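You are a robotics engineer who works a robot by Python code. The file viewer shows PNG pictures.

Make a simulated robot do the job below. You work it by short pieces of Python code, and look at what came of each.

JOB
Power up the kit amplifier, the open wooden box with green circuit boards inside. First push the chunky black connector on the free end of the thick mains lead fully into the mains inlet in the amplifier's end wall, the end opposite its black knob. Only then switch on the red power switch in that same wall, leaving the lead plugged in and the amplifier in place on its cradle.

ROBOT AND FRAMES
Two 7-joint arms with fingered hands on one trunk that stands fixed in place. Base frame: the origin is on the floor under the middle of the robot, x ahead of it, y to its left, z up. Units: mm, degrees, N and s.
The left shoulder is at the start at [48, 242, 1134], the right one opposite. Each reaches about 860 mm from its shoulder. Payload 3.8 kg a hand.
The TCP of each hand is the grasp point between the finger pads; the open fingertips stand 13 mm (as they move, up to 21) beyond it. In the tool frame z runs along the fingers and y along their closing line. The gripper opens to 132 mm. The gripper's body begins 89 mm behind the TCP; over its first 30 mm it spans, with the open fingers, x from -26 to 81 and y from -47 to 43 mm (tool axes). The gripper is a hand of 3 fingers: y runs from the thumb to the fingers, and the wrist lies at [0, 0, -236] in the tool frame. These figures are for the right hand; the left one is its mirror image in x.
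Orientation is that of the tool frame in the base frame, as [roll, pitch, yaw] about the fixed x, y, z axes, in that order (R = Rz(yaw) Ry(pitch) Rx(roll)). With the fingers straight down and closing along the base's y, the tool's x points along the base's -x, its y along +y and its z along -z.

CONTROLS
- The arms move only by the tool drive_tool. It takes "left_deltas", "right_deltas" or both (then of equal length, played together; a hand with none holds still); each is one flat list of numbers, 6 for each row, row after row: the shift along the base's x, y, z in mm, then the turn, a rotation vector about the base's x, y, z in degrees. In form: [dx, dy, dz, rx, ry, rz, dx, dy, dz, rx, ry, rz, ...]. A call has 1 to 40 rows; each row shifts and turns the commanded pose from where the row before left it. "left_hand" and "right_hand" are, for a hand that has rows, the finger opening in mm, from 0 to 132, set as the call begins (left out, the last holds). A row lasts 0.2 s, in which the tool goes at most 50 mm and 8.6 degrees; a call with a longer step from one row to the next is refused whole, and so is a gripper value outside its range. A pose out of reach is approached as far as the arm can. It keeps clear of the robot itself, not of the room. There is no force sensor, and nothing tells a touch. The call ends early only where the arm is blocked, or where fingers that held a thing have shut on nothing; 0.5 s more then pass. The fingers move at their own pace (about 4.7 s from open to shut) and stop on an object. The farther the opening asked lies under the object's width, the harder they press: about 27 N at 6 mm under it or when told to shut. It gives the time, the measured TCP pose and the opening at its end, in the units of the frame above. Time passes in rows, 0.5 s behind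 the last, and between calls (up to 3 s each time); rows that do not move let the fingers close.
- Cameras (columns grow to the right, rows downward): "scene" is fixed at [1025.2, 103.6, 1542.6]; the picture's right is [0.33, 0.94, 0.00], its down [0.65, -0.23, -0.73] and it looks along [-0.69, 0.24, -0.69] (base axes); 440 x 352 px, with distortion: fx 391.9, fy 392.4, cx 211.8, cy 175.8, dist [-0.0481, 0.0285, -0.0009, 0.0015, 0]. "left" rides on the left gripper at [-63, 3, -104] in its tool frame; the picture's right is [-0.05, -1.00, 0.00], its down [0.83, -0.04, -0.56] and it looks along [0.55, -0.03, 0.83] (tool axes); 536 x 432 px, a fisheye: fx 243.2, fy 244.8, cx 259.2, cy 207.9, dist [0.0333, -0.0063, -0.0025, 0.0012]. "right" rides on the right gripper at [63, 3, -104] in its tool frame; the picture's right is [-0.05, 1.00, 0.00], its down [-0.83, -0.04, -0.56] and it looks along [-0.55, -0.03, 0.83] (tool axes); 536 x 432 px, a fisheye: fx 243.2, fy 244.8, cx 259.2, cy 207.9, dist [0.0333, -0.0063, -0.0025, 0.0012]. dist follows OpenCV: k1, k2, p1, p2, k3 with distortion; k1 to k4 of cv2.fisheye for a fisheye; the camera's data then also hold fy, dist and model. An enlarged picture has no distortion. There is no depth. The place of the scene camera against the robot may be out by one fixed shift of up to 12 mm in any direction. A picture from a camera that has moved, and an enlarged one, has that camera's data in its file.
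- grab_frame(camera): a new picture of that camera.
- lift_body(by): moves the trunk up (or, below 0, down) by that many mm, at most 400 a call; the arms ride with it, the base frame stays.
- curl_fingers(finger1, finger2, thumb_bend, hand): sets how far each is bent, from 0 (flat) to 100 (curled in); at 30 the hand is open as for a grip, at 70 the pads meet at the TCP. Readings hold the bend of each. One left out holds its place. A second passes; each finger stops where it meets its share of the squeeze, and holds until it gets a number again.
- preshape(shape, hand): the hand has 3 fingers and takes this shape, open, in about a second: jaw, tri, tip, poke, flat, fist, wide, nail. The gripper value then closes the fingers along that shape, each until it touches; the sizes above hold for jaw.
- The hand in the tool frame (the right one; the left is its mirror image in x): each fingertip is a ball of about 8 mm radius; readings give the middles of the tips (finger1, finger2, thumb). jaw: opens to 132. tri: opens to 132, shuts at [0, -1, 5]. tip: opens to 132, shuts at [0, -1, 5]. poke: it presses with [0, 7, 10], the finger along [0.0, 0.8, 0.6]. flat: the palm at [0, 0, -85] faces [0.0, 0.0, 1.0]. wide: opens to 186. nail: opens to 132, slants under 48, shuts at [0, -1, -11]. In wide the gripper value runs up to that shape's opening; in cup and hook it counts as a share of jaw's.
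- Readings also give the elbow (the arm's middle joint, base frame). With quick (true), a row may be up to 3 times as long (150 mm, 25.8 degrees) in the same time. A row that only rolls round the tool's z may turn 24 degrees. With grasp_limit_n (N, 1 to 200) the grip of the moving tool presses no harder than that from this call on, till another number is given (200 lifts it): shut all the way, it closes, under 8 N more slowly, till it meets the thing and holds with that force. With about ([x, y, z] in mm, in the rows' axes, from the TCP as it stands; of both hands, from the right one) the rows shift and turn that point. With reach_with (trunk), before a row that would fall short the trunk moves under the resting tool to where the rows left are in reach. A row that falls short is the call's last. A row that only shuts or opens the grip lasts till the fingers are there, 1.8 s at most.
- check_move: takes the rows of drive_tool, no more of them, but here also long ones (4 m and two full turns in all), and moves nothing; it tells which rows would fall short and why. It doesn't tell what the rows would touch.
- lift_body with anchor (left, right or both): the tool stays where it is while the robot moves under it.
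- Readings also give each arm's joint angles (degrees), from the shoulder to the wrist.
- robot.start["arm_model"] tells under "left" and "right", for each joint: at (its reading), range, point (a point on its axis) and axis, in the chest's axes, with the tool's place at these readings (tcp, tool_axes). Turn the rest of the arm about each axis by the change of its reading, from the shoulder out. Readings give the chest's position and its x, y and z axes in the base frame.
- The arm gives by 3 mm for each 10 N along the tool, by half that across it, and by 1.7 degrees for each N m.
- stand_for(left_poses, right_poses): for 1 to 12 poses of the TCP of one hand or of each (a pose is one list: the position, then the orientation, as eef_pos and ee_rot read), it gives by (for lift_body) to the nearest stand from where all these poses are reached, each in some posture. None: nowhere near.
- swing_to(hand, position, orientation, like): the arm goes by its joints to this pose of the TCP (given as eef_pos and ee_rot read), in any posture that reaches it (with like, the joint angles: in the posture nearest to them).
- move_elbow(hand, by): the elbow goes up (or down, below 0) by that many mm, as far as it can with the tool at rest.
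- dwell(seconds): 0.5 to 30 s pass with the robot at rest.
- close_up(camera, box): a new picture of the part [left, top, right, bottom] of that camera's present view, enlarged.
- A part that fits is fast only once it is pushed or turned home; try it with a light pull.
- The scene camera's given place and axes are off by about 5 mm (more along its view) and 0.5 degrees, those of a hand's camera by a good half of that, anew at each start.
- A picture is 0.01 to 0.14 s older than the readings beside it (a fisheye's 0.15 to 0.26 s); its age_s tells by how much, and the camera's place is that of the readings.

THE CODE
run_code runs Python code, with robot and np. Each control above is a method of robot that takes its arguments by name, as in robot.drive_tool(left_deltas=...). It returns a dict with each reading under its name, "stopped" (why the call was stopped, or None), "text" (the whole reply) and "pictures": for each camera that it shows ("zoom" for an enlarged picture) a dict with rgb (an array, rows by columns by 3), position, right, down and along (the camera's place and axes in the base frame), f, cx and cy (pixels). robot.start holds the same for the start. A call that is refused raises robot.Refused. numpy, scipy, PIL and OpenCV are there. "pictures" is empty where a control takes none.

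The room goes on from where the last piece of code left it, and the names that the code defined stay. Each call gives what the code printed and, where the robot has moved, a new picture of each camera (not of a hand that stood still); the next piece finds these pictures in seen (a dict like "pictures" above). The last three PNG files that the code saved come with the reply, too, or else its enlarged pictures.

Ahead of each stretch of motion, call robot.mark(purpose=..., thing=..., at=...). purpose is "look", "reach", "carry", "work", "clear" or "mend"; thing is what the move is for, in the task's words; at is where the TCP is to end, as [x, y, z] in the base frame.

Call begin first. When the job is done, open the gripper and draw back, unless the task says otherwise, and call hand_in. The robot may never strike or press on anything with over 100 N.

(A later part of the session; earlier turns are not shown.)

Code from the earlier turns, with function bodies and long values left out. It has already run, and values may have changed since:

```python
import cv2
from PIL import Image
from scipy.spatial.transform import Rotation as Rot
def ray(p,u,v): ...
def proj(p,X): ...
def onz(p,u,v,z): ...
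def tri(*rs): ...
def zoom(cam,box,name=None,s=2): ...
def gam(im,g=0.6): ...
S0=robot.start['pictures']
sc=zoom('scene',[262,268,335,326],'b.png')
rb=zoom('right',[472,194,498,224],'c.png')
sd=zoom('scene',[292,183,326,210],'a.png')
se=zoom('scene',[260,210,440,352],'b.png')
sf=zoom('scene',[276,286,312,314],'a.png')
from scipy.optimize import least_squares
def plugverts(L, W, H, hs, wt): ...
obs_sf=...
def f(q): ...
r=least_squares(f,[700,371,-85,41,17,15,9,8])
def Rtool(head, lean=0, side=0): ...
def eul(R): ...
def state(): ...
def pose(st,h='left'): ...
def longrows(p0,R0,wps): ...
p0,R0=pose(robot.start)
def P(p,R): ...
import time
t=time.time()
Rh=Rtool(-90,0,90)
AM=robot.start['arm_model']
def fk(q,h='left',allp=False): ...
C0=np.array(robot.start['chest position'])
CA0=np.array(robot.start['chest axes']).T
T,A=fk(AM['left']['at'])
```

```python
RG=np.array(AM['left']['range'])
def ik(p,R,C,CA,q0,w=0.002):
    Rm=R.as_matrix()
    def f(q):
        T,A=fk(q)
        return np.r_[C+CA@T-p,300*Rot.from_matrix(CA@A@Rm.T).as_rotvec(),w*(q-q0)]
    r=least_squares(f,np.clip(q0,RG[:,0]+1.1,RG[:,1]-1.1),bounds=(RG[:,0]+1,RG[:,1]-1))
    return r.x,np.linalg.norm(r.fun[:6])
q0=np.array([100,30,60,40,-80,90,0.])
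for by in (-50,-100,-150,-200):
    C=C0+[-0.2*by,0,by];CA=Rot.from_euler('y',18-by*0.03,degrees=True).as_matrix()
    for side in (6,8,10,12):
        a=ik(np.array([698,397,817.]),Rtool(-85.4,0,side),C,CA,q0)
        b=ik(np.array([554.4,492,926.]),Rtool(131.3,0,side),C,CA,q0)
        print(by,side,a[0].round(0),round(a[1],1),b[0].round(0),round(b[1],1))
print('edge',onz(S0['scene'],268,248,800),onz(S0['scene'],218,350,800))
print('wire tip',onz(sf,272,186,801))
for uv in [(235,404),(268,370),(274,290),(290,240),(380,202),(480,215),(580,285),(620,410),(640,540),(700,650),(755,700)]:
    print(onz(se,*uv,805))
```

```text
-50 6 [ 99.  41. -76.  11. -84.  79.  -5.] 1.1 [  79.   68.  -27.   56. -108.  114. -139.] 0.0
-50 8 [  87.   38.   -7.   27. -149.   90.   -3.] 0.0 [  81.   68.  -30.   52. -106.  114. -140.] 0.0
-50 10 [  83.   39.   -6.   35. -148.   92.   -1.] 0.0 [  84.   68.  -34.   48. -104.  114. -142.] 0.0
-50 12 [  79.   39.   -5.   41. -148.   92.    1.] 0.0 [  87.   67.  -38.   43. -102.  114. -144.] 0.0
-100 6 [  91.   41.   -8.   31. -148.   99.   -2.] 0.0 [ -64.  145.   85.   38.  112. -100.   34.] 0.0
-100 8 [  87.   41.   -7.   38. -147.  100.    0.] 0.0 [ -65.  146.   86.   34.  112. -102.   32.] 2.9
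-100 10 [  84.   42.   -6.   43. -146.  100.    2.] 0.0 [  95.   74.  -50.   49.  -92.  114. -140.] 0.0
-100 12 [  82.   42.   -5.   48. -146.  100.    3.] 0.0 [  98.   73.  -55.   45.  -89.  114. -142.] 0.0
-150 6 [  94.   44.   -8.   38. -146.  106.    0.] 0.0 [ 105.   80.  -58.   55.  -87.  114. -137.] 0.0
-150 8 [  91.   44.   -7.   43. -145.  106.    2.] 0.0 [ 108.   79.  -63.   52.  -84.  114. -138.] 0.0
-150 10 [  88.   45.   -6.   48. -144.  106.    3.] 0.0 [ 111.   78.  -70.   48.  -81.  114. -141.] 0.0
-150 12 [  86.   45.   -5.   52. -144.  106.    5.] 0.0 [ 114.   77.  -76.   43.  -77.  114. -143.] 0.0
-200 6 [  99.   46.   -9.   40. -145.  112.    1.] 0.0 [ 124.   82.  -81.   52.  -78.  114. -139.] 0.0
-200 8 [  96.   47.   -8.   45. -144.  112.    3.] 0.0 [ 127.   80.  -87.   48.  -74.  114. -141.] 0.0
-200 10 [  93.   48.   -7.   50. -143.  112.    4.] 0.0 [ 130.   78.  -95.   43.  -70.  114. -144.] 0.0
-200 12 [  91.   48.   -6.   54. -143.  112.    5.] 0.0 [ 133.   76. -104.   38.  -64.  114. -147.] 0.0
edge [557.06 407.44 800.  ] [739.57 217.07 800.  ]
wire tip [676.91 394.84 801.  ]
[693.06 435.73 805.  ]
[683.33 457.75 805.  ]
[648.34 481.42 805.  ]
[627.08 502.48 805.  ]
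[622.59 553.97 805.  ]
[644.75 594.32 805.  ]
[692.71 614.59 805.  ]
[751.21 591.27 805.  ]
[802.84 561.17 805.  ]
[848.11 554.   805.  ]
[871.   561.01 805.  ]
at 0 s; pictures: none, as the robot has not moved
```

```python
robot.mark(purpose='reach',thing='black connector of the mains lead',at=[698,397,817])
st=robot.lift_body(by=-100)
print(st['text'])
C1=np.array(st['chest position']);CA1=np.array(st['chest axes']).T
for side in (4,6,8,10,12):
    a=ik(np.array([698,397,817.]),Rtool(-85.4,0,side),C1,CA1,np.array([100,50,-50,40,-110,90,0.]))
    b=ik(np.array([554.4,492,926.]),Rtool(131.3,0,side),C1,CA1,np.array([110,70,-80,50,-60,100,-140.]))
    print(side,a[0].round(0),round(a[1],1),b[0].round(0),round(b[1],1))
```

```text
time: 2.4
left_eef_pos: [295.2, 326.1, 1082.8]
left_ee_rot: [179.9, -0.1, 179.9]
left_opening: 132.0
left_shape: jaw
left_bend: [30.0, 30.0, 30.0]
left_fingertips: [[-11.6, 73.8, 4.5], [12.2, 74.1, 5.0], [0.2, -75.4, 3.6]]
left_joint angles: [60.4, 117.2, 18.2, 118.0, -41.6, 115.2, -36.2]
left_elbow: [122.4, 524.5, 1174.5]
right_eef_pos: [365.4, 62.8, 1007.6]
right_ee_rot: [-179.9, -0.1, 179.8]
right_opening: 131.8
right_shape: jaw
right_bend: [30.0, 30.0, 30.0]
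right_fingertips: [[12.6, 73.8, 4.8], [-12.4, 74.2, 4.7], [-0.8, -75.7, 4.1]]
right_joint angles: [128.5, 26.7, -48.8, 98.8, 104.9, -115.4, 16.0]
right_elbow: [411.0, -199.1, 1108.9]
trunk travel left (down, up): [-336.0, 146.0]
chest position: [48.6, -0.3, 1034.4]
chest axes: [[0.8645, 0.0, -0.5027], [0.0, 1.0, 0.0], [0.5027, 0.0, 0.8645]]
4 [ 104.   54.  -48.   36. -109.   94.    7.] 0.0 [ 119.   88.  -80.   65.  -76.  101. -134.] 0.0
6 [ 102.   57.  -47.   42. -109.   93.   10.] 0.0 [ 119.   87.  -80.   61.  -75.  102. -136.] 0.0
8 [ 100.   59.  -46.   47. -109.   92.   12.] 0.0 [ 119.   85.  -81.   58.  -74.  104. -137.] 0.0
10 [  98.   60.  -45.   51. -109.   90.   14.] 0.0 [ 120.   84.  -82.   54.  -73.  106. -139.] 0.0
12 [  96.   62.  -44.   55. -109.   89.   16.] 0.0 [ 120.   82.  -82.   50.  -72.  107. -141.] 0.0
at 2 s; pictures: scene, right, left
```

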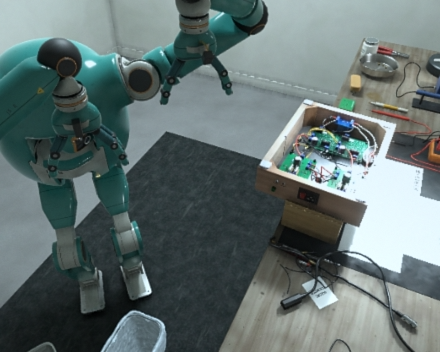

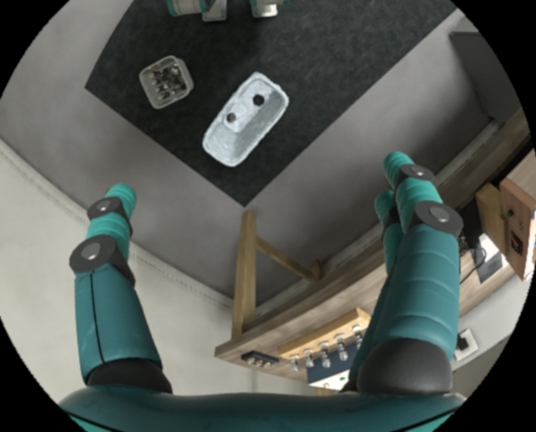

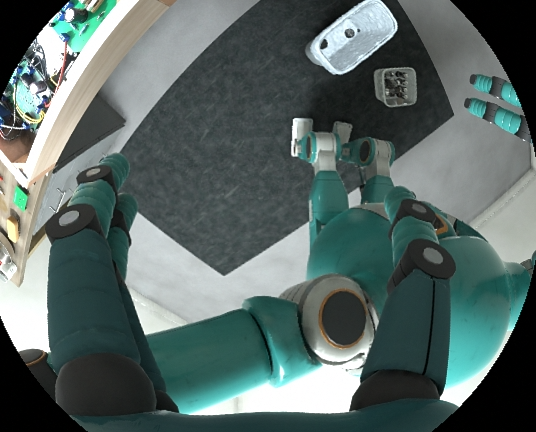

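```python
S1=dict(seen)
def path_rows(p0,R0,wps,step=35,ang=7):
    rows=[]
    for p,R in wps:
        d=np.array(p,float)-p0; rv=(R*R0.inv()).as_rotvec(degrees=True)
        n=int(max(1,np.ceil(np.linalg.norm(d)/step),np.ceil(np.linalg.norm(rv)/ang)))
        rows+=[np.r_[d,rv]/n]*n; p0=np.array(p,float);R0=R
    return np.array(rows)
p0,R0=pose(st)
for side in (0,2,4,6,8):
    wps=[([450,350,1060],Rtool(215,0,side)),([620,380,1000],Rtool(250,0,side)),([698,397,880],Rtool(-85.4,0,side)),([698,397,817],Rtool(-85.4,0,side)),([685,400,880],Rtool(-90,0,side)),([640,410,925],Rtool(-160,0,side)),([590,450,926],Rtool(131.3,0,side)),([554,492,926],Rtool(131.3,0,side))]
    print(side,robot.check_move(left_deltas=longrows(p0,R0,wps))['text'])
print(proj(S1['right'],[540,507,918]))
u,v=proj(S1['right'],[540,507,918])[0]
rc=zoom('right',[u-16,v-16,u+16,v+16]);Image.fromarray(gam(rc['rgb'])).save('a.png')
```

```text
0 left hand would fall short: row 2, 3, 4, 5, 6, 7 (row 2: joint 2 at its end (1 is at the shoulder); short by 31.0 mm and 6.0 degrees; another posture of the arm reaches the last pose; with reach_with the robot looks for a place from which the rows are in reach)
left fingertips at the last pose, as now bent (base frame): [[615.0, 533.0, 921.0], [600.0, 551.0, 921.0], [496.0, 444.0, 922.0]]
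2 left hand would fall short: row 2, 3, 4, 5, 6, 7 (row 2: joint 2 at its end (1 is at the shoulder); short by 21.0 mm and 4.0 degrees; another posture of the arm reaches the last pose; with reach_with the robot looks for a place from which the rows are in reach)
left fingertips at the last pose, as now bent (base frame): [[615.0, 533.0, 919.0], [599.0, 551.0, 919.0], [496.0, 443.0, 925.0]]
4 left hand would fall short: row 2, 3, 4, 5, 6, 7 (row 2: joint 2 at its end (1 is at the shoulder); short by 11.0 mm and 2.0 degrees; another posture of the arm reaches the last pose; with reach_with the robot looks for a place from which the rows are in reach)
left fingertips at the last pose, as now bent (base frame): [[615.0, 533.0, 916.0], [599.0, 551.0, 916.0], [496.0, 443.0, 928.0]]
6 left hand would fall short: row 3, 4, 5, 6, 7 (row 3: joint 2 at its end (1 is at the shoulder); short by 143.0 mm and 24.0 degrees; another posture of the arm reaches the last pose; with reach_with the robot looks for a place from which the rows are in reach)
left fingertips at the last pose, as now bent (base frame): [[615.0, 532.0, 913.0], [599.0, 550.0, 913.0], [496.0, 444.0, 930.0]]
8 left hand would fall short: row 3, 4, 5, 6, 7 (row 3: joint 2 at its end (1 is at the shoulder); short by 114.0 mm and 19.0 degrees; another posture of the arm reaches the last pose; with reach_with the robot looks for a place from which the rows are in reach)
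left fingertips at the last pose, as now bent (base frame): [[614.0, 532.0, 911.0], [599.0, 550.0, 911.0], [496.0, 444.0, 933.0]]
[[512.74 247.11]]
at 2 s; pictures: scene, a.png
```

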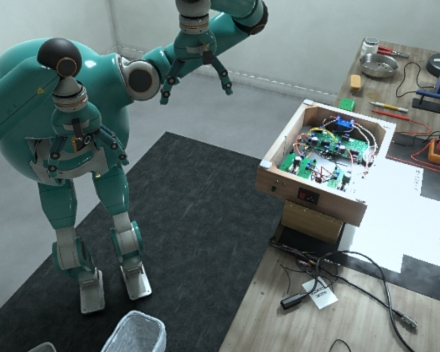

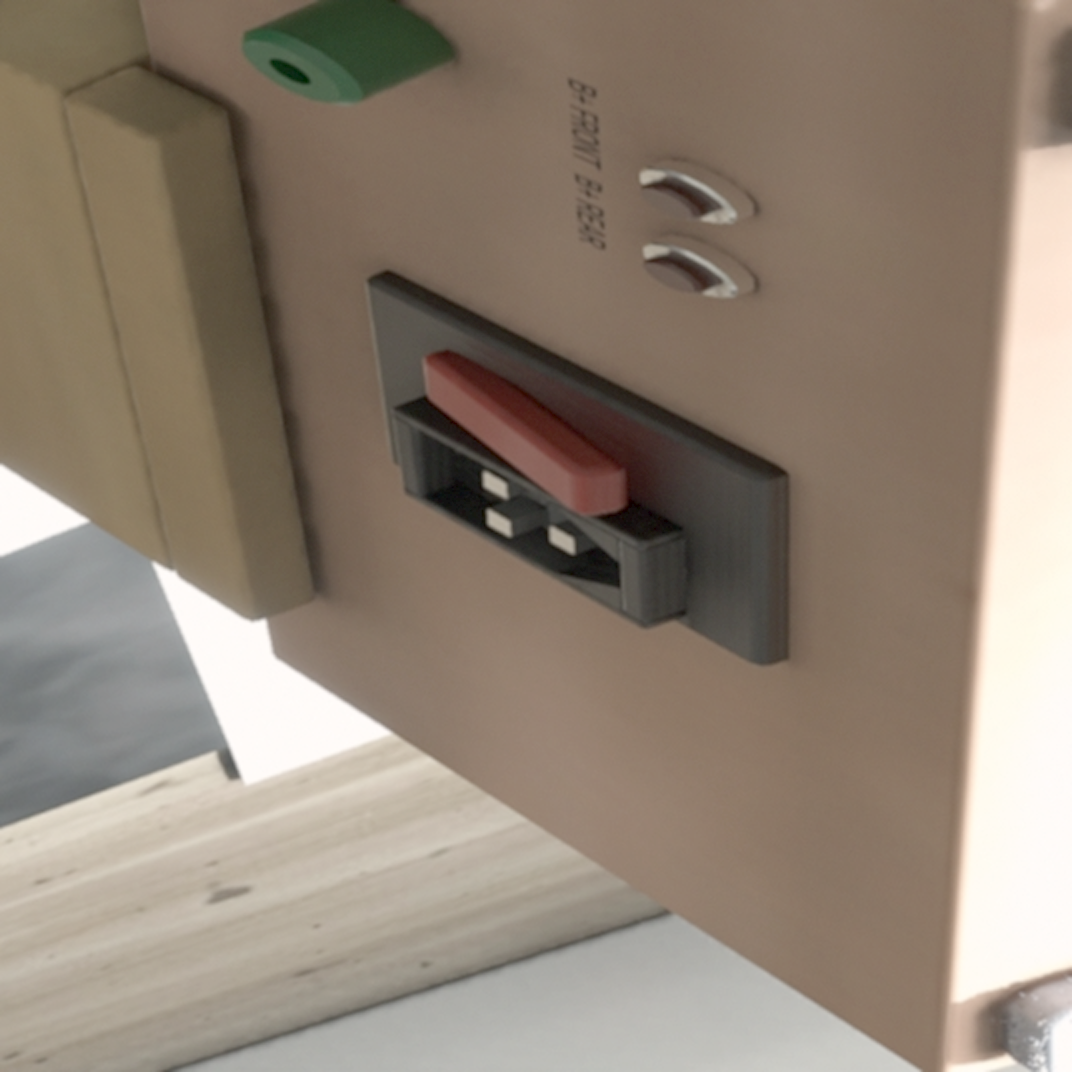

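```python
qs=np.array(st['left_joint angles'])
for hp in ([660,400,960],[680,400,900]):
    qh,e=ik(np.array(hp,float),Rtool(-85.4,0,8),C1,CA1,np.array([112,65,-55,50,-100,95,10.]),w=0.01)
    print(qh.round(0),e)
    for s in np.linspace(0,1,11):
        T,A,pts=fk(qs+(qh-qs)*s,allp=True)
        print(round(s,1),(C1+CA1@T).round(0),(CA1@A)[:,2],'elbow',(C1+CA1@pts[3]).round(0))
for via in ([400,280,1050],[450,260,1020],[500,280,1000]):
    wps=[(via,Rtool(215,0,8)),([680,400,900],Rtool(-85.4,0,8)),([698,397,817],Rtool(-85.4,0,6))]
    print(via,robot.check_move(left_deltas=longrows(p0,R0,wps))['text'])
```

```text
[114.  69. -55.  55. -98. 103.  17.] 0.0005691559096339381
0.0 [ 292.  327. 1083.] [-0.  0. -1.] elbow [ 123.  525. 1173.]
0.1 [ 334.  341. 1085.] [ 0.05 -0.11 -0.99] elbow [ 138.  533. 1150.]
0.2 [ 376.  357. 1082.] [ 0.1  -0.2  -0.97] elbow [ 156.  538. 1129.]
0.3 [ 418.  372. 1073.] [ 0.13 -0.27 -0.96] elbow [ 178.  538. 1111.]
0.4 [ 460.  384. 1058.] [ 0.15 -0.3  -0.94] elbow [ 202.  534. 1096.]
0.5 [ 501.  393. 1039.] [ 0.16 -0.31 -0.94] elbow [ 228.  526. 1084.]
0.6 [ 539.  397. 1018.] [ 0.16 -0.3  -0.94] elbow [ 254.  514. 1077.]
0.7 [574. 398. 997.] [ 0.16 -0.26 -0.95] elbow [ 280.  498. 1074.]
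0.8 [607. 398. 978.] [ 0.15 -0.2  -0.97] elbow [ 305.  478. 1075.]
0.9 [635. 398. 965.] [ 0.14 -0.1  -0.98] elbow [ 328.  455. 1081.]
1.0 [660. 400. 960.] [ 0.14  0.01 -0.99] elbow [ 349.  430. 1090.]
[109.  66. -56.  52. -99.  97.  15.] 0.00038814715410719866
0.0 [ 292.  327. 1083.] [-0.  0. -1.] elbow [ 123.  525. 1173.]
0.1 [ 337.  340. 1083.] [ 0.05 -0.13 -0.99] elbow [ 139.  534. 1149.]
0.2 [ 383.  356. 1077.] [ 0.1  -0.23 -0.97] elbow [ 159.  538. 1126.]
0.3 [ 429.  370. 1064.] [ 0.13 -0.3  -0.95] elbow [ 181.  539. 1106.]
0.4 [ 474.  383. 1044.] [ 0.15 -0.34 -0.93] elbow [ 206.  534. 1089.]
0.5 [ 517.  391. 1019.] [ 0.17 -0.35 -0.92] elbow [ 232.  526. 1075.]
0.6 [557. 395. 990.] [ 0.17 -0.33 -0.93] elbow [ 260.  512. 1064.]
0.7 [594. 396. 961.] [ 0.16 -0.29 -0.94] elbow [ 287.  495. 1058.]
0.8 [626. 396. 934.] [ 0.15 -0.21 -0.97] elbow [ 312.  474. 1056.]
0.9 [655. 397. 912.] [ 0.14 -0.11 -0.98] elbow [ 336.  450. 1058.]
1.0 [680. 400. 900.] [ 0.14  0.01 -0.99] elbow [ 358.  423. 1064.]
[400, 280, 1050] left hand would fall short: row 2, 3 (row 2: joint 2 at its end (1 is at the shoulder); short by 43.0 mm and 7.0 degrees; another posture of the arm reaches the last pose; with reach_with the robot looks for a place from which the rows are in reach)
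left fingertips at the last pose, as now bent (base frame): [[622.0, 404.0, 804.0], [624.0, 380.0, 804.0], [771.0, 404.0, 821.0]]
[450, 260, 1020] left hand would fall short: row 2, 3 (row 2: joint 2 at its end (1 is at the shoulder); short by 46.0 mm and 10.0 degrees; another posture of the arm reaches the last pose; with reach_with the robot looks for a place from which the rows are in reach)
left fingertips at the last pose, as now bent (base frame): [[622.0, 404.0, 804.0], [624.0, 380.0, 804.0], [771.0, 404.0, 821.0]]
[500, 280, 1000] left hand would fall short: row 2, 3 (row 2: joint 2 at its end (1 is at the shoulder); short by 45.0 mm and 12.0 degrees; another posture of the arm reaches the last pose; with reach_with the robot looks for a place from which the rows are in reach)
left fingertips at the last pose, as now bent (base frame): [[622.0, 404.0, 804.0], [624.0, 380.0, 804.0], [771.0, 404.0, 821.0]]
at 2 s; pictures: scene
```

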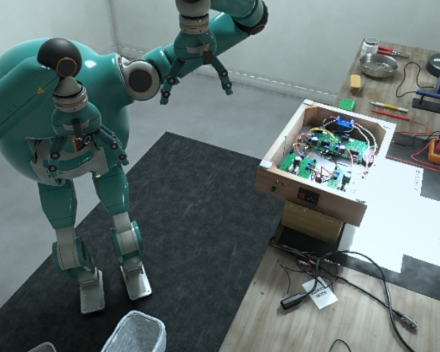

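```python
hp=np.array([672,400,950.]);Rh=Rtool(-85.4,0,8)
qh,e=ik(hp,Rh,C1,CA1,np.array([116,66,-65,50,-92,98,12.]),w=0.01);print(qh,e)
robot.mark(purpose='reach',thing='black connector of the mains lead',at=[698,397,817])
st=robot.swing_to(hand='left',position=hp.tolist(),orientation=eul(Rh).tolist(),like=qh.tolist())
print(st['text'])
```

```text
[118.32  67.88 -64.72  50.89 -93.14  98.72  14.76] 0.00018072786317524636
time: 5.7
left_eef_pos: [671.8, 400.9, 951.1]
left_ee_rot: [-171.8, 0.0, -85.4]
left_opening: 132.0
left_shape: jaw
left_bend: [30.0, 30.0, 30.0]
left_fingertips: [[-11.6, 73.8, 4.5], [12.2, 74.1, 5.0], [0.2, -75.4, 3.6]]
left_joint angles: [112.4, 65.8, -51.0, 51.6, -102.3, 103.2, 14.6]
left_elbow: [357.1, 423.0, 1079.6]
right_eef_pos: [365.3, 62.9, 1007.2]
right_ee_rot: [179.8, 0.0, 179.9]
right_opening: 131.8
right_shape: jaw
right_bend: [30.0, 30.0, 30.0]
right_fingertips: [[12.6, 73.8, 4.8], [-12.4, 74.2, 4.7], [-0.8, -75.7, 4.1]]
right_joint angles: [128.1, 26.9, -48.8, 99.3, 104.6, -115.0, 16.1]
right_elbow: [411.6, -203.2, 1110.5]
trunk travel left (down, up): [-337.0, 145.0]
chest position: [48.2, 0.4, 1036.9]
chest axes: [[0.8653, 0.0, -0.5013], [0.0, 1.0, 0.0], [0.5013, 0.0, 0.8653]]
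at 6 s; pictures: scene, left
```

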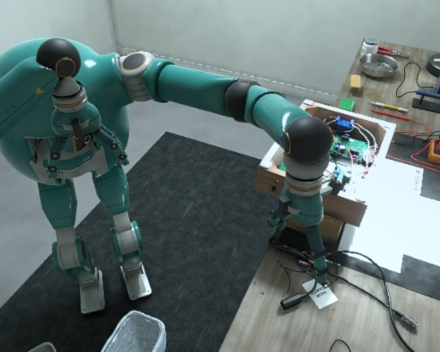

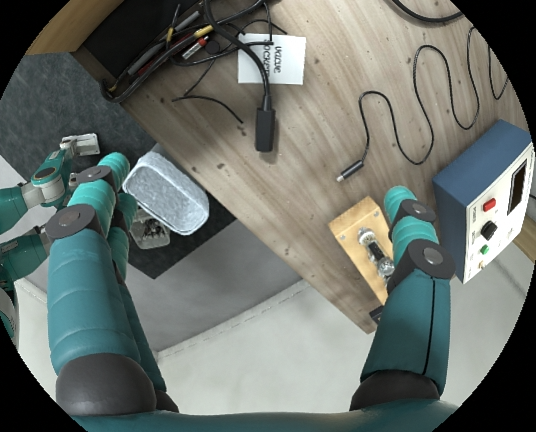

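```python
S2=dict(seen); st2=st
l2=zoom('left',[230,92,300,162]);Image.fromarray(gam(l2['rgb'])).save('a.png')
l2b=zoom('left',[160,10,320,170],'b.png')
s2=zoom('scene',[255,200,365,300],'c.png')
p0,R0=pose(st)
for side in (0,2,4,6,8):
    wps=[([698,397,860],Rtool(-85.4,0,side)),([698,397,817],Rtool(-85.4,0,side)),([685,400,880],Rtool(-90,0,side)),([640,410,925],Rtool(-160,0,side)),([590,450,926],Rtool(131.3,0,side)),([554,492,926],Rtool(131.3,0,side))]
    print(side,robot.check_move(left_deltas=longrows(p0,R0,wps))['text'])
```

```text
0 left hand would fall short: row 1 (row 1: the arm is stretched; short by 5.0 mm and 0.0 degrees; another posture of the arm reaches the last pose; with reach_with the robot looks for a place from which the rows are in reach)
left fingertips at the last pose, as now bent (base frame): [[618.0, 531.0, 920.0], [602.0, 549.0, 920.0], [498.0, 442.0, 921.0]]
2 every row is in reach
left fingertips at the last pose, as now bent (base frame): [[618.0, 531.0, 918.0], [602.0, 549.0, 918.0], [498.0, 442.0, 923.0]]
4 every row is in reach
left fingertips at the last pose, as now bent (base frame): [[617.0, 531.0, 915.0], [602.0, 549.0, 915.0], [498.0, 442.0, 926.0]]
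6 every row is in reach
left fingertips at the last pose, as now bent (base frame): [[617.0, 530.0, 912.0], [601.0, 548.0, 912.0], [498.0, 442.0, 929.0]]
8 every row is in reach
left fingertips at the last pose, as now bent (base frame): [[617.0, 530.0, 910.0], [601.0, 548.0, 910.0], [498.0, 442.0, 931.0]]
at 6 s; pictures: scene, a.png, b.png, c.png
```

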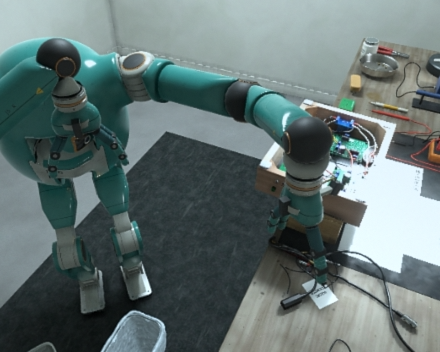

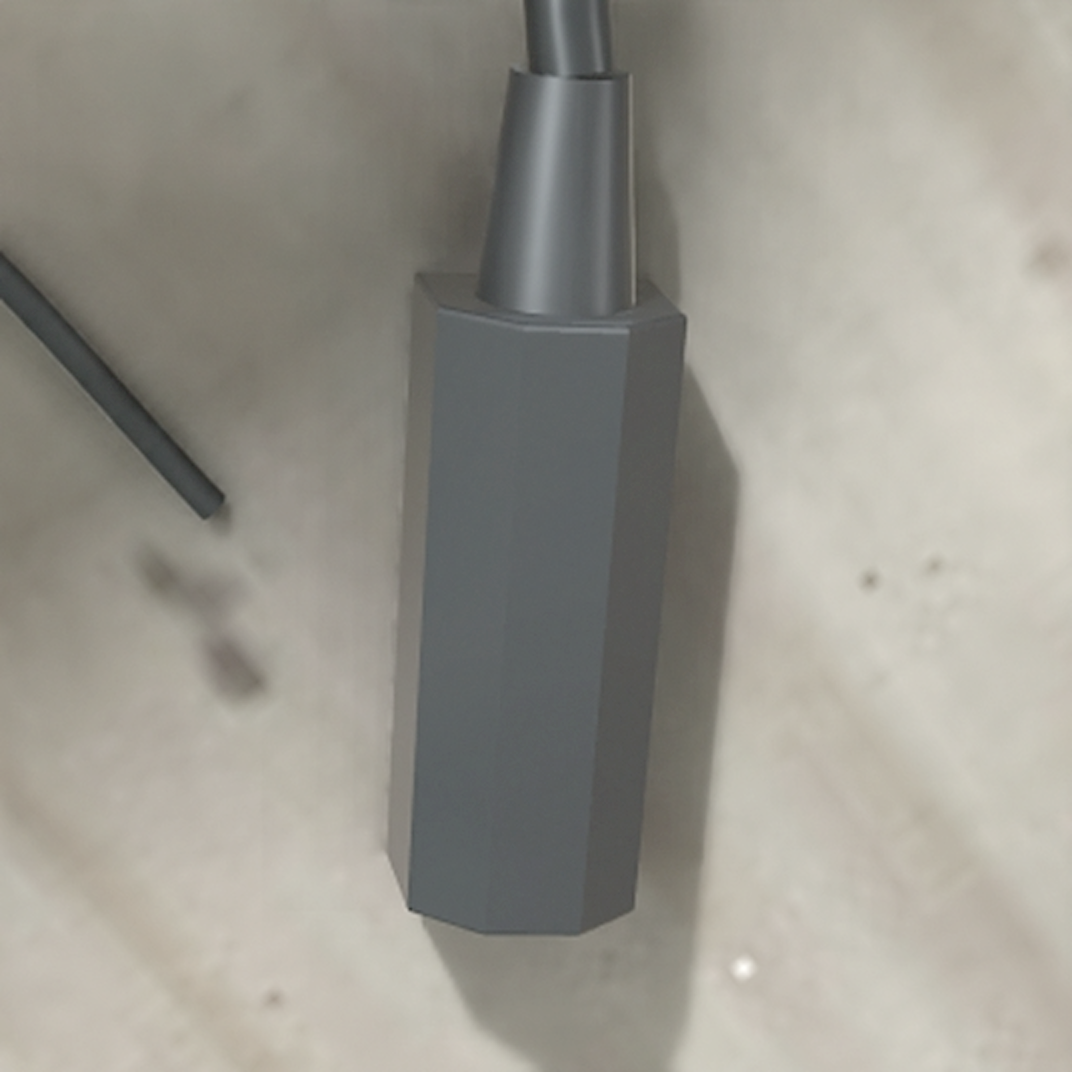

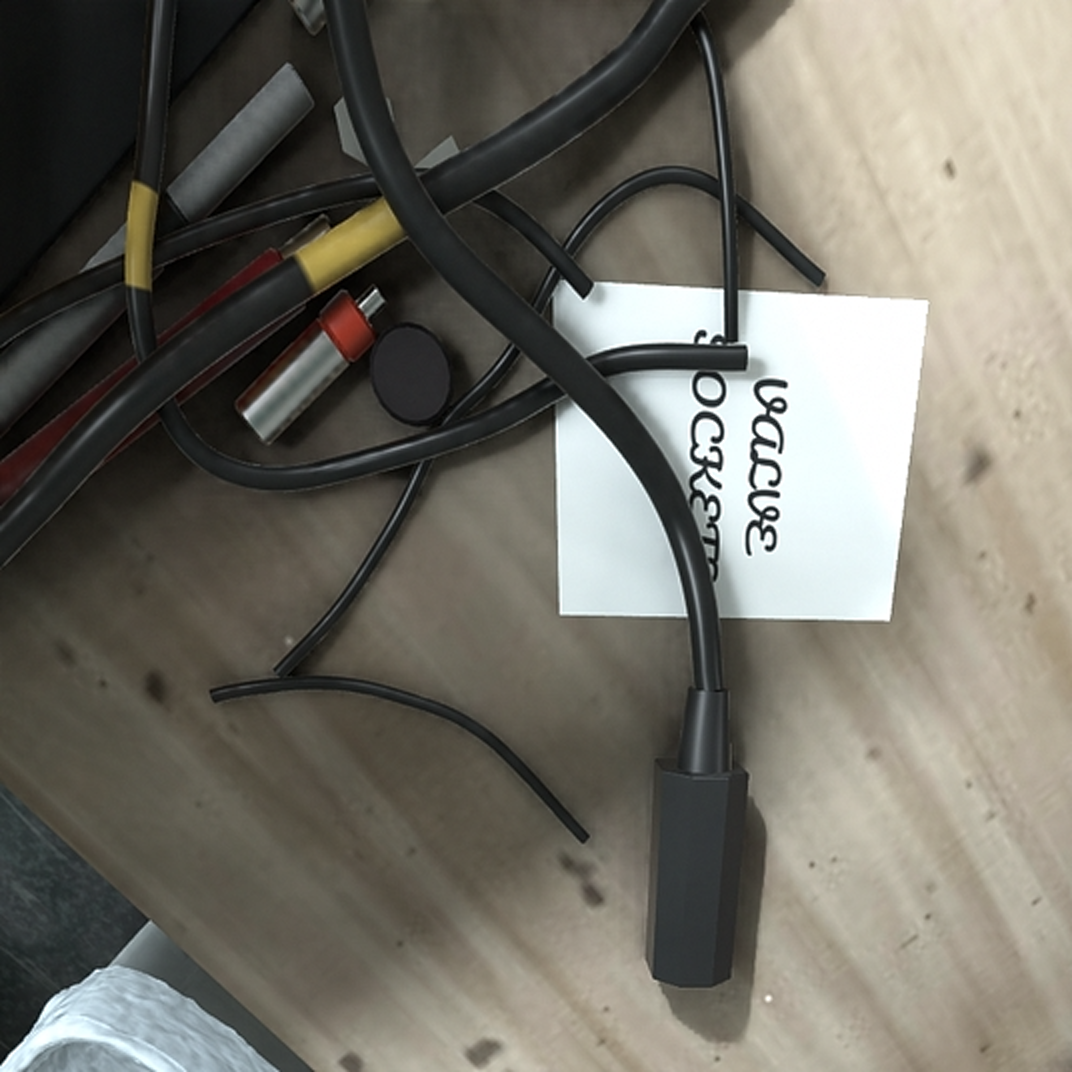

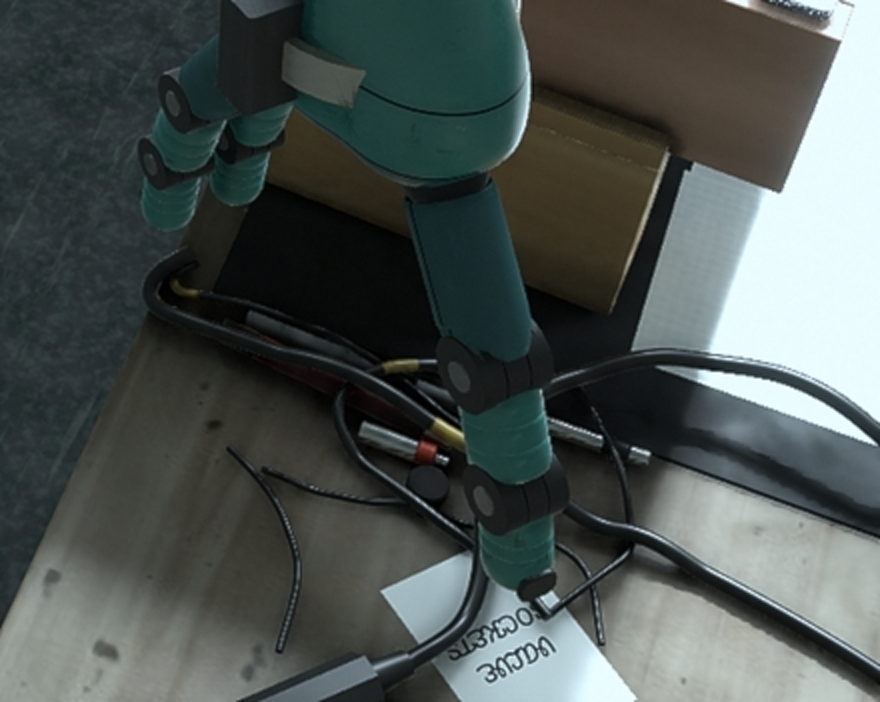

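```python
obs_l2={1:(635,909),2:(580,935),3:(484,934),4:(408,908),5:(387,853),7:(686,317),8:(629,328),9:(521,324),10:(439,307),11:(415,273)}
for i,uv in obs_l2.items():
    if i<11: print(i,tri(ray(l2,*uv),ray(sf,*obs_sf[i])))
for n,a,b in [('paper1',(560,614),(476,201)),('paper2',(890,621),(693,496)),('dot',(768,998),(260,590)),('dot2',(811,863),(431,554)),('dot3',(607,1011),(151,569))]:
    print(n,tri(ray(l2b,*a),ray(sc,*b)))
p,R=pose(st2)
tips=R.apply(np.array(st2['left_fingertips']))+p
print(proj(s2,tips)); print(proj(S2['left'],tips))
f2a=zoom('left',[85,135,165,235],'a.png');f2b=zoom('left',[370,165,450,245],'b.png')
print(proj(f2a,tips),proj(f2b,tips))
def drawball(im,pic,c,r=8,col=(255,0,0)):
    d=c-pic['position'];D=np.linalg.norm(d);d/=D
    a=np.cross(d,[0.3,0.2,1]);a/=np.linalg.norm(a);b=np.cross(d,a)
    th=np.linspace(0,2*np.pi,60)
    X=c+r*D/np.sqrt(D*D-r*r)*(np.outer(np.cos(th),a)+np.outer(np.sin(th),b))
    cv2.polylines(im,[np.round(proj(pic,X)).astype(np.int32)],True,col,1)
for pic,nm in ((f2a,'a.png'),(f2b,'b.png'),(s2,'c.png')):
    im=pic['rgb'].copy()
    for c in tips: drawball(im,pic,c)
    Image.fromarray(im).save(nm)
```

```text
1 (array([709.39, 373.77, 810.15]), [1.8, 1.8])
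2 (array([704.47, 373.38, 815.04]), [1.5, 1.5])
3 (array([697.23, 372.93, 814.83]), [1.3, 1.3])
4 (array([692.23, 372.45, 809.06]), [1.3, 1.3])
5 (array([692.25, 372.48, 796.73]), [1.2, 1.2])
7 (array([705.92, 415.95, 808.36]), [2.5, 2.5])
8 (array([700.85, 415.65, 813.14]), [2.6, 2.6])
9 (array([693.55, 415.19, 812.39]), [2.3, 2.3])
10 (array([688.56, 414.75, 807.16]), [2.3, 2.3])
paper1 (array([666.51, 439.07, 792.77]), [2.2, 2.2])
paper2 (array([732.09, 445.19, 798.07]), [3.4, 3.4])
dot (array([722.26, 365.47, 798.53]), [1.7, 1.7])
dot2 (array([726.14, 396.87, 797.52]), [2.5, 2.5])
dot3 (array([694.23, 353.95, 770.91]), [6.7, 6.7])
[[251.99 162.95]
 [179.79 190.  ]
 [541.1  546.05]]
[[121.05 168.12]
 [130.04 205.21]
 [391.13 200.53]]
[[ 554.55  397.39]
 [ 672.85  762.46]
 [3201.88  717.18]] [[-2415.45   176.98]
 [-2296.91   542.81]
 [  237.31   497.44]]
at 6 s; pictures: a.png, b.png, c.png
```

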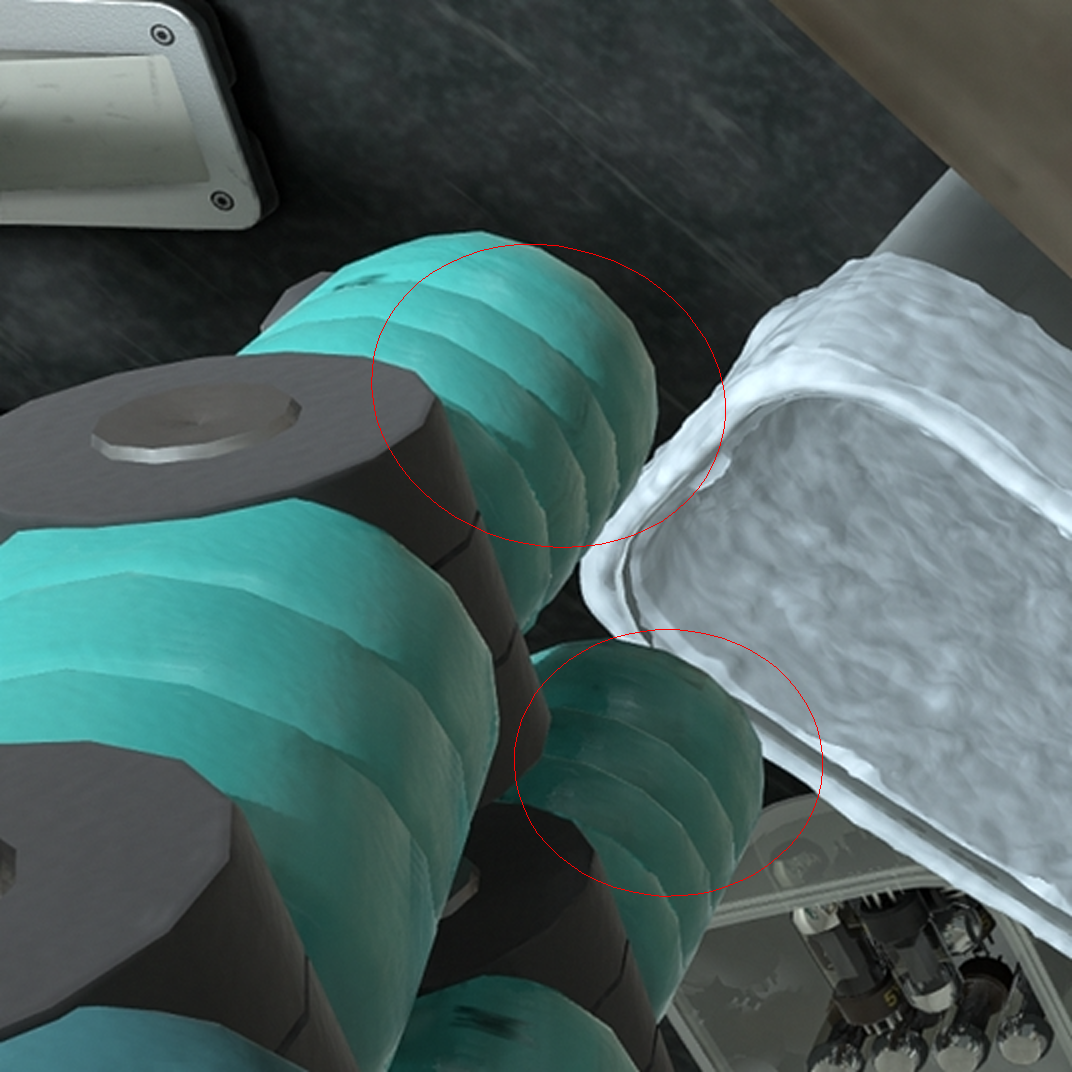

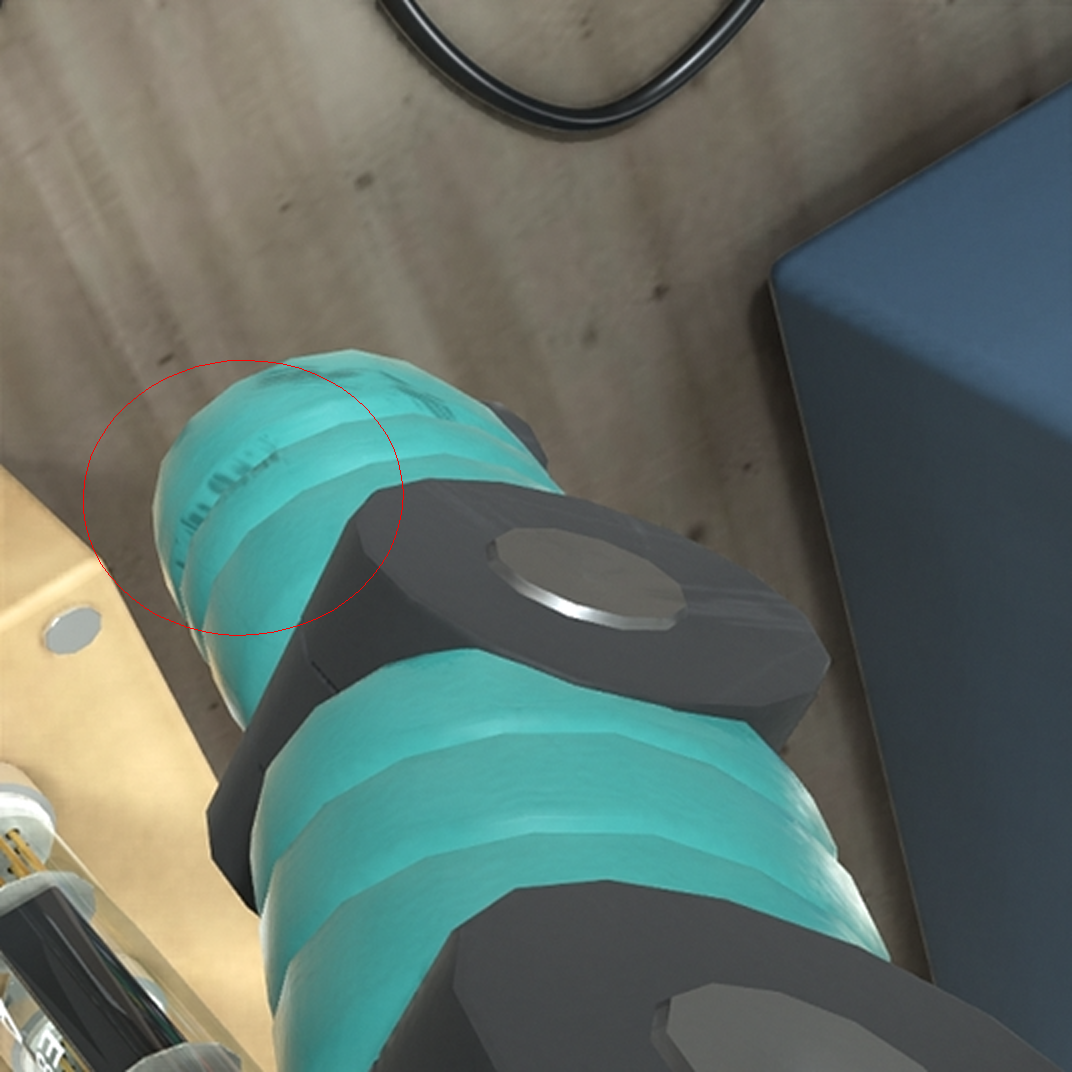

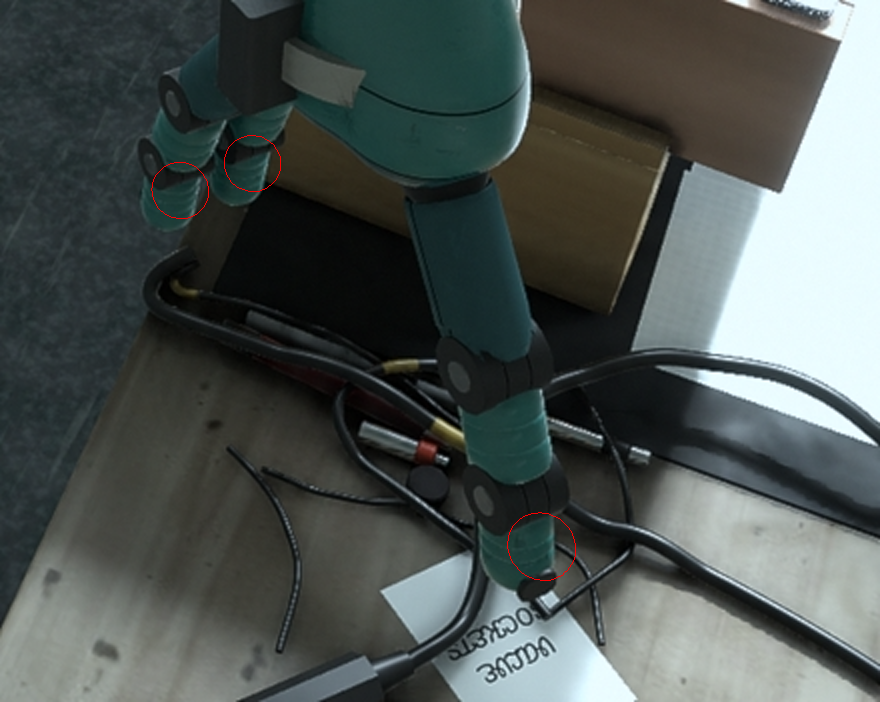

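```python
cmdp,cmdR=hp.copy(),Rh
def go(p,R,n=None,hand=None,hold=0,ease=True,**kw):
    global cmdp,cmdR,st
    d=np.array(p,float)-cmdp; rv=(R*cmdR.inv()).as_rotvec(degrees=True)
    if n is None: n=int(max(1,np.ceil(np.linalg.norm(d)/20),np.ceil(np.linalg.norm(rv)/5)))
    s=np.linspace(0,1,n+1)
    if ease: s=0.5*s+0.5*(3*s*s-2*s**3)
    rows=np.outer(np.diff(s),np.r_[d,rv])
    if hold: rows=np.vstack([rows,np.zeros((hold,6))])
    if hand is not None: kw['left_hand']=hand
    st=robot.drive_tool(left_deltas=rows.ravel().tolist(),**kw)
    cmdp,cmdR=np.array(p,float),R
    show(st); return st
def show(st):
    print('stopped',st['stopped'],'t',st['time'])
    for k in ('left_eef_pos','left_ee_rot','left_opening','left_bend','left_fingertips','left_joint angles'): print(' ',k,st[k])
    print('  cmd',cmdp,eul(cmdR))
go([696,399.5,858],Rtool(-85.1,0,3.5),n=14,hand=34)
```

```text
stopped None t 8.9
  left_eef_pos [697.0, 400.7, 858.2]
  left_ee_rot [-176.2, 0.1, -84.9]
  left_opening 32.9
  left_bend [60.0, 60.0, 60.0]
  left_fingertips [[-12.2, 24.8, 5.6], [12.4, 25.3, 5.7], [-0.5, -26.1, 4.4]]
  left_joint angles [109.2, 56.4, -54.3, 35.3, -104.1, 96.1, 7.2]
  cmd [696.  399.5 858. ] [-176.5    0.   -85.1]
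at 9 s; pictures: scene, left
```

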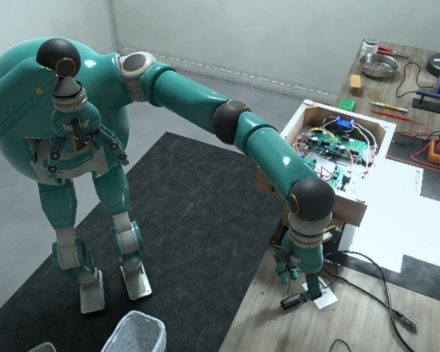

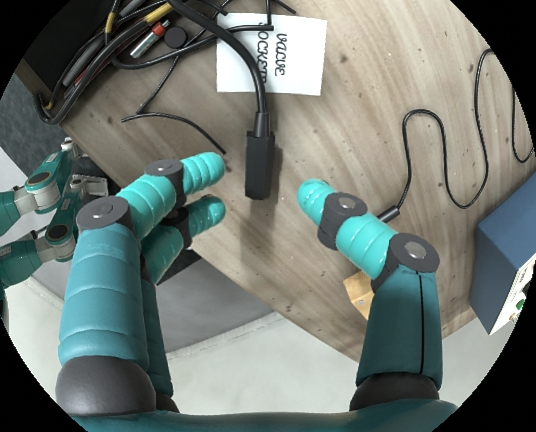

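```python
S3=dict(seen)
st3=robot.grab_frame(camera='left');show(st3)
l3=zoom('left',[200,105,330,235])
p,R=pose(st3);tips=R.apply(np.array(st3['left_fingertips']))+p
im=gam(l3['rgb']).copy()
for c in tips: drawball(im,l3,c)
Image.fromarray(im).save('a.png')
l3b=zoom('left',[190,0,400,210],'b.png')
s3=zoom('scene',[262,255,342,319])
im=gam(s3['rgb']).copy()
for c in tips: drawball(im,s3,c)
Image.fromarray(im).save('c.png')
def match(pa,pb,ratio=0.75):
    sift=cv2.SIFT_create(nfeatures=6000,contrastThreshold=0.015)
    ka,da=sift.detectAndCompute(cv2.cvtColor(pa['rgb'],cv2.COLOR_RGB2GRAY),None)
    kb,db=sift.detectAndCompute(cv2.cvtColor(pb['rgb'],cv2.COLOR_RGB2GRAY),None)
    ms=cv2.BFMatcher().knnMatch(da,db,k=2)
    return [(ka[m.queryIdx].pt,kb[m.trainIdx].pt) for m,n in ms if m.distance<ratio*n.distance]
out=[]
for a,b in match(l2b,l3b):
    X,e=tri(ray(l2b,*a),ray(l3b,*b))
    if e[0]<1.5 and 780<X[2]<830: out.append(np.r_[X,e[0]])
out=np.array(out);print(len(out));print(out[::max(1,len(out)//30)])
print(l3['position'],R.inv().apply(l3['position']-p))
```

```text
Traceback (most recent call last):
  File "code17", line 3, in <module>
    st3=robot.grab_frame(camera='left');show(st3)
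                                        ~~~~^^^^^
  File "code16", line 16, in show
    print('stopped',st['stopped'],'t',st['time'])
                                      ~~^^^^^^^^
KeyError: 'time'
at 9 s; pictures: none, as the robot has not moved
```

```python
print(st3.keys())
st3=st
l3=zoom('left',[200,105,330,235])
p,R=pose(st3);tips=R.apply(np.array(st3['left_fingertips']))+p
im=gam(l3['rgb']).copy()
for c in tips: drawball(im,l3,c)
Image.fromarray(im).save('a.png')
l3b=zoom('left',[190,0,400,210],'b.png')
s3=zoom('scene',[262,255,342,319])
im=gam(s3['rgb']).copy()
for c in tips: drawball(im,s3,c)
Image.fromarray(im).save('c.png')
def match(pa,pb,ratio=0.75):
    sift=cv2.SIFT_create(nfeatures=6000,contrastThreshold=0.015)
    ka,da=sift.detectAndCompute(cv2.cvtColor(pa['rgb'],cv2.COLOR_RGB2GRAY),None)
    kb,db=sift.detectAndCompute(cv2.cvtColor(pb['rgb'],cv2.COLOR_RGB2GRAY),None)
    ms=cv2.BFMatcher().knnMatch(da,db,k=2)
    return [(ka[m.queryIdx].pt,kb[m.trainIdx].pt) for m,n in ms if m.distance<ratio*n.distance]
out=[]
for a,b in match(l2b,l3b):
    X,e=tri(ray(l2b,*a),ray(l3b,*b))
    if e[0]<1.5 and 780<X[2]<830: out.append(np.r_[X,e[0]])
out=np.array(out);print(len(out));print(out[::max(1,len(out)//30)])
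print(l3['position'],R.inv().apply(l3['position']-p))
p,R=pose(st2);print(R.inv().apply(l2['position']-p),R.inv().apply([l2['right'],l2['down'],l2['along']]).round(4).tolist())
p,R=pose(robot.start);l=S0['left'];print(R.inv().apply(l['position']-p),R.inv().apply([l['right'],l['down'],l['along']]).round(4).tolist())
```

```text
dict_keys(['stopped', 'text', 'taken', 'pictures'])
234
[[643.76 418.06 788.61   0.7 ]
 [655.63 478.62 798.48   1.1 ]
 [660.95 478.72 802.14   0.8 ]
 [662.87 477.98 803.32   0.8 ]
 [664.48 475.34 798.99   1.  ]
 [676.29 398.15 796.51   0.2 ]
 [675.39 452.86 792.92   1.1 ]
 [691.49 414.99 790.     0.2 ]
 [687.57 487.13 799.78   1.3 ]
 [691.67 473.27 792.43   0.9 ]
 [693.91 466.68 789.18   0.9 ]
 [695.85 461.49 784.47   0.8 ]
 [696.94 459.88 784.8    0.7 ]
 [698.82 454.64 782.62   0.6 ]
 [691.6  489.39 800.1    1.  ]
 [688.52 505.4  805.76   1.1 ]
 [699.35 459.72 783.66   0.7 ]
 [698.14 480.04 796.76   1.2 ]
 [697.5  486.18 803.93   1.1 ]
 [702.21 475.32 793.5    1.  ]
 [706.73 468.45 784.48   0.9 ]
 [704.64 476.7  792.49   1.1 ]
 [708.96 468.81 783.31   1.  ]
 [707.56 475.91 788.46   1.1 ]
 [705.28 483.35 799.38   1.2 ]
 [732.11 390.16 795.18   0.9 ]
 [707.63 511.79 811.07   1.2 ]
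 [740.28 421.81 790.34   1.  ]
 [721.76 496.89 815.06   0.9 ]
 [745.83 428.26 809.51   1.3 ]
 [761.31 409.99 800.73   1.1 ]
 [762.64 422.8  803.81   1.2 ]
 [767.84 419.04 804.44   1.2 ]
 [786.05 389.06 804.23   1.2 ]]
[681.5 462.9 961.6] [ -63.51    3.04 -103.72]
[ -62.1     2.79 -103.15] [[-0.0526, -0.9986, 0.0007], [0.8302, -0.044, -0.5557], [0.5549, -0.0287, 0.8314]]
[ -63.09    4.41 -104.5 ] [[-0.0547, -0.9984, 0.0016], [0.8309, -0.0465, -0.5545], [0.5538, -0.029, 0.8322]]
at 9 s; pictures: a.png, b.png, c.png
```

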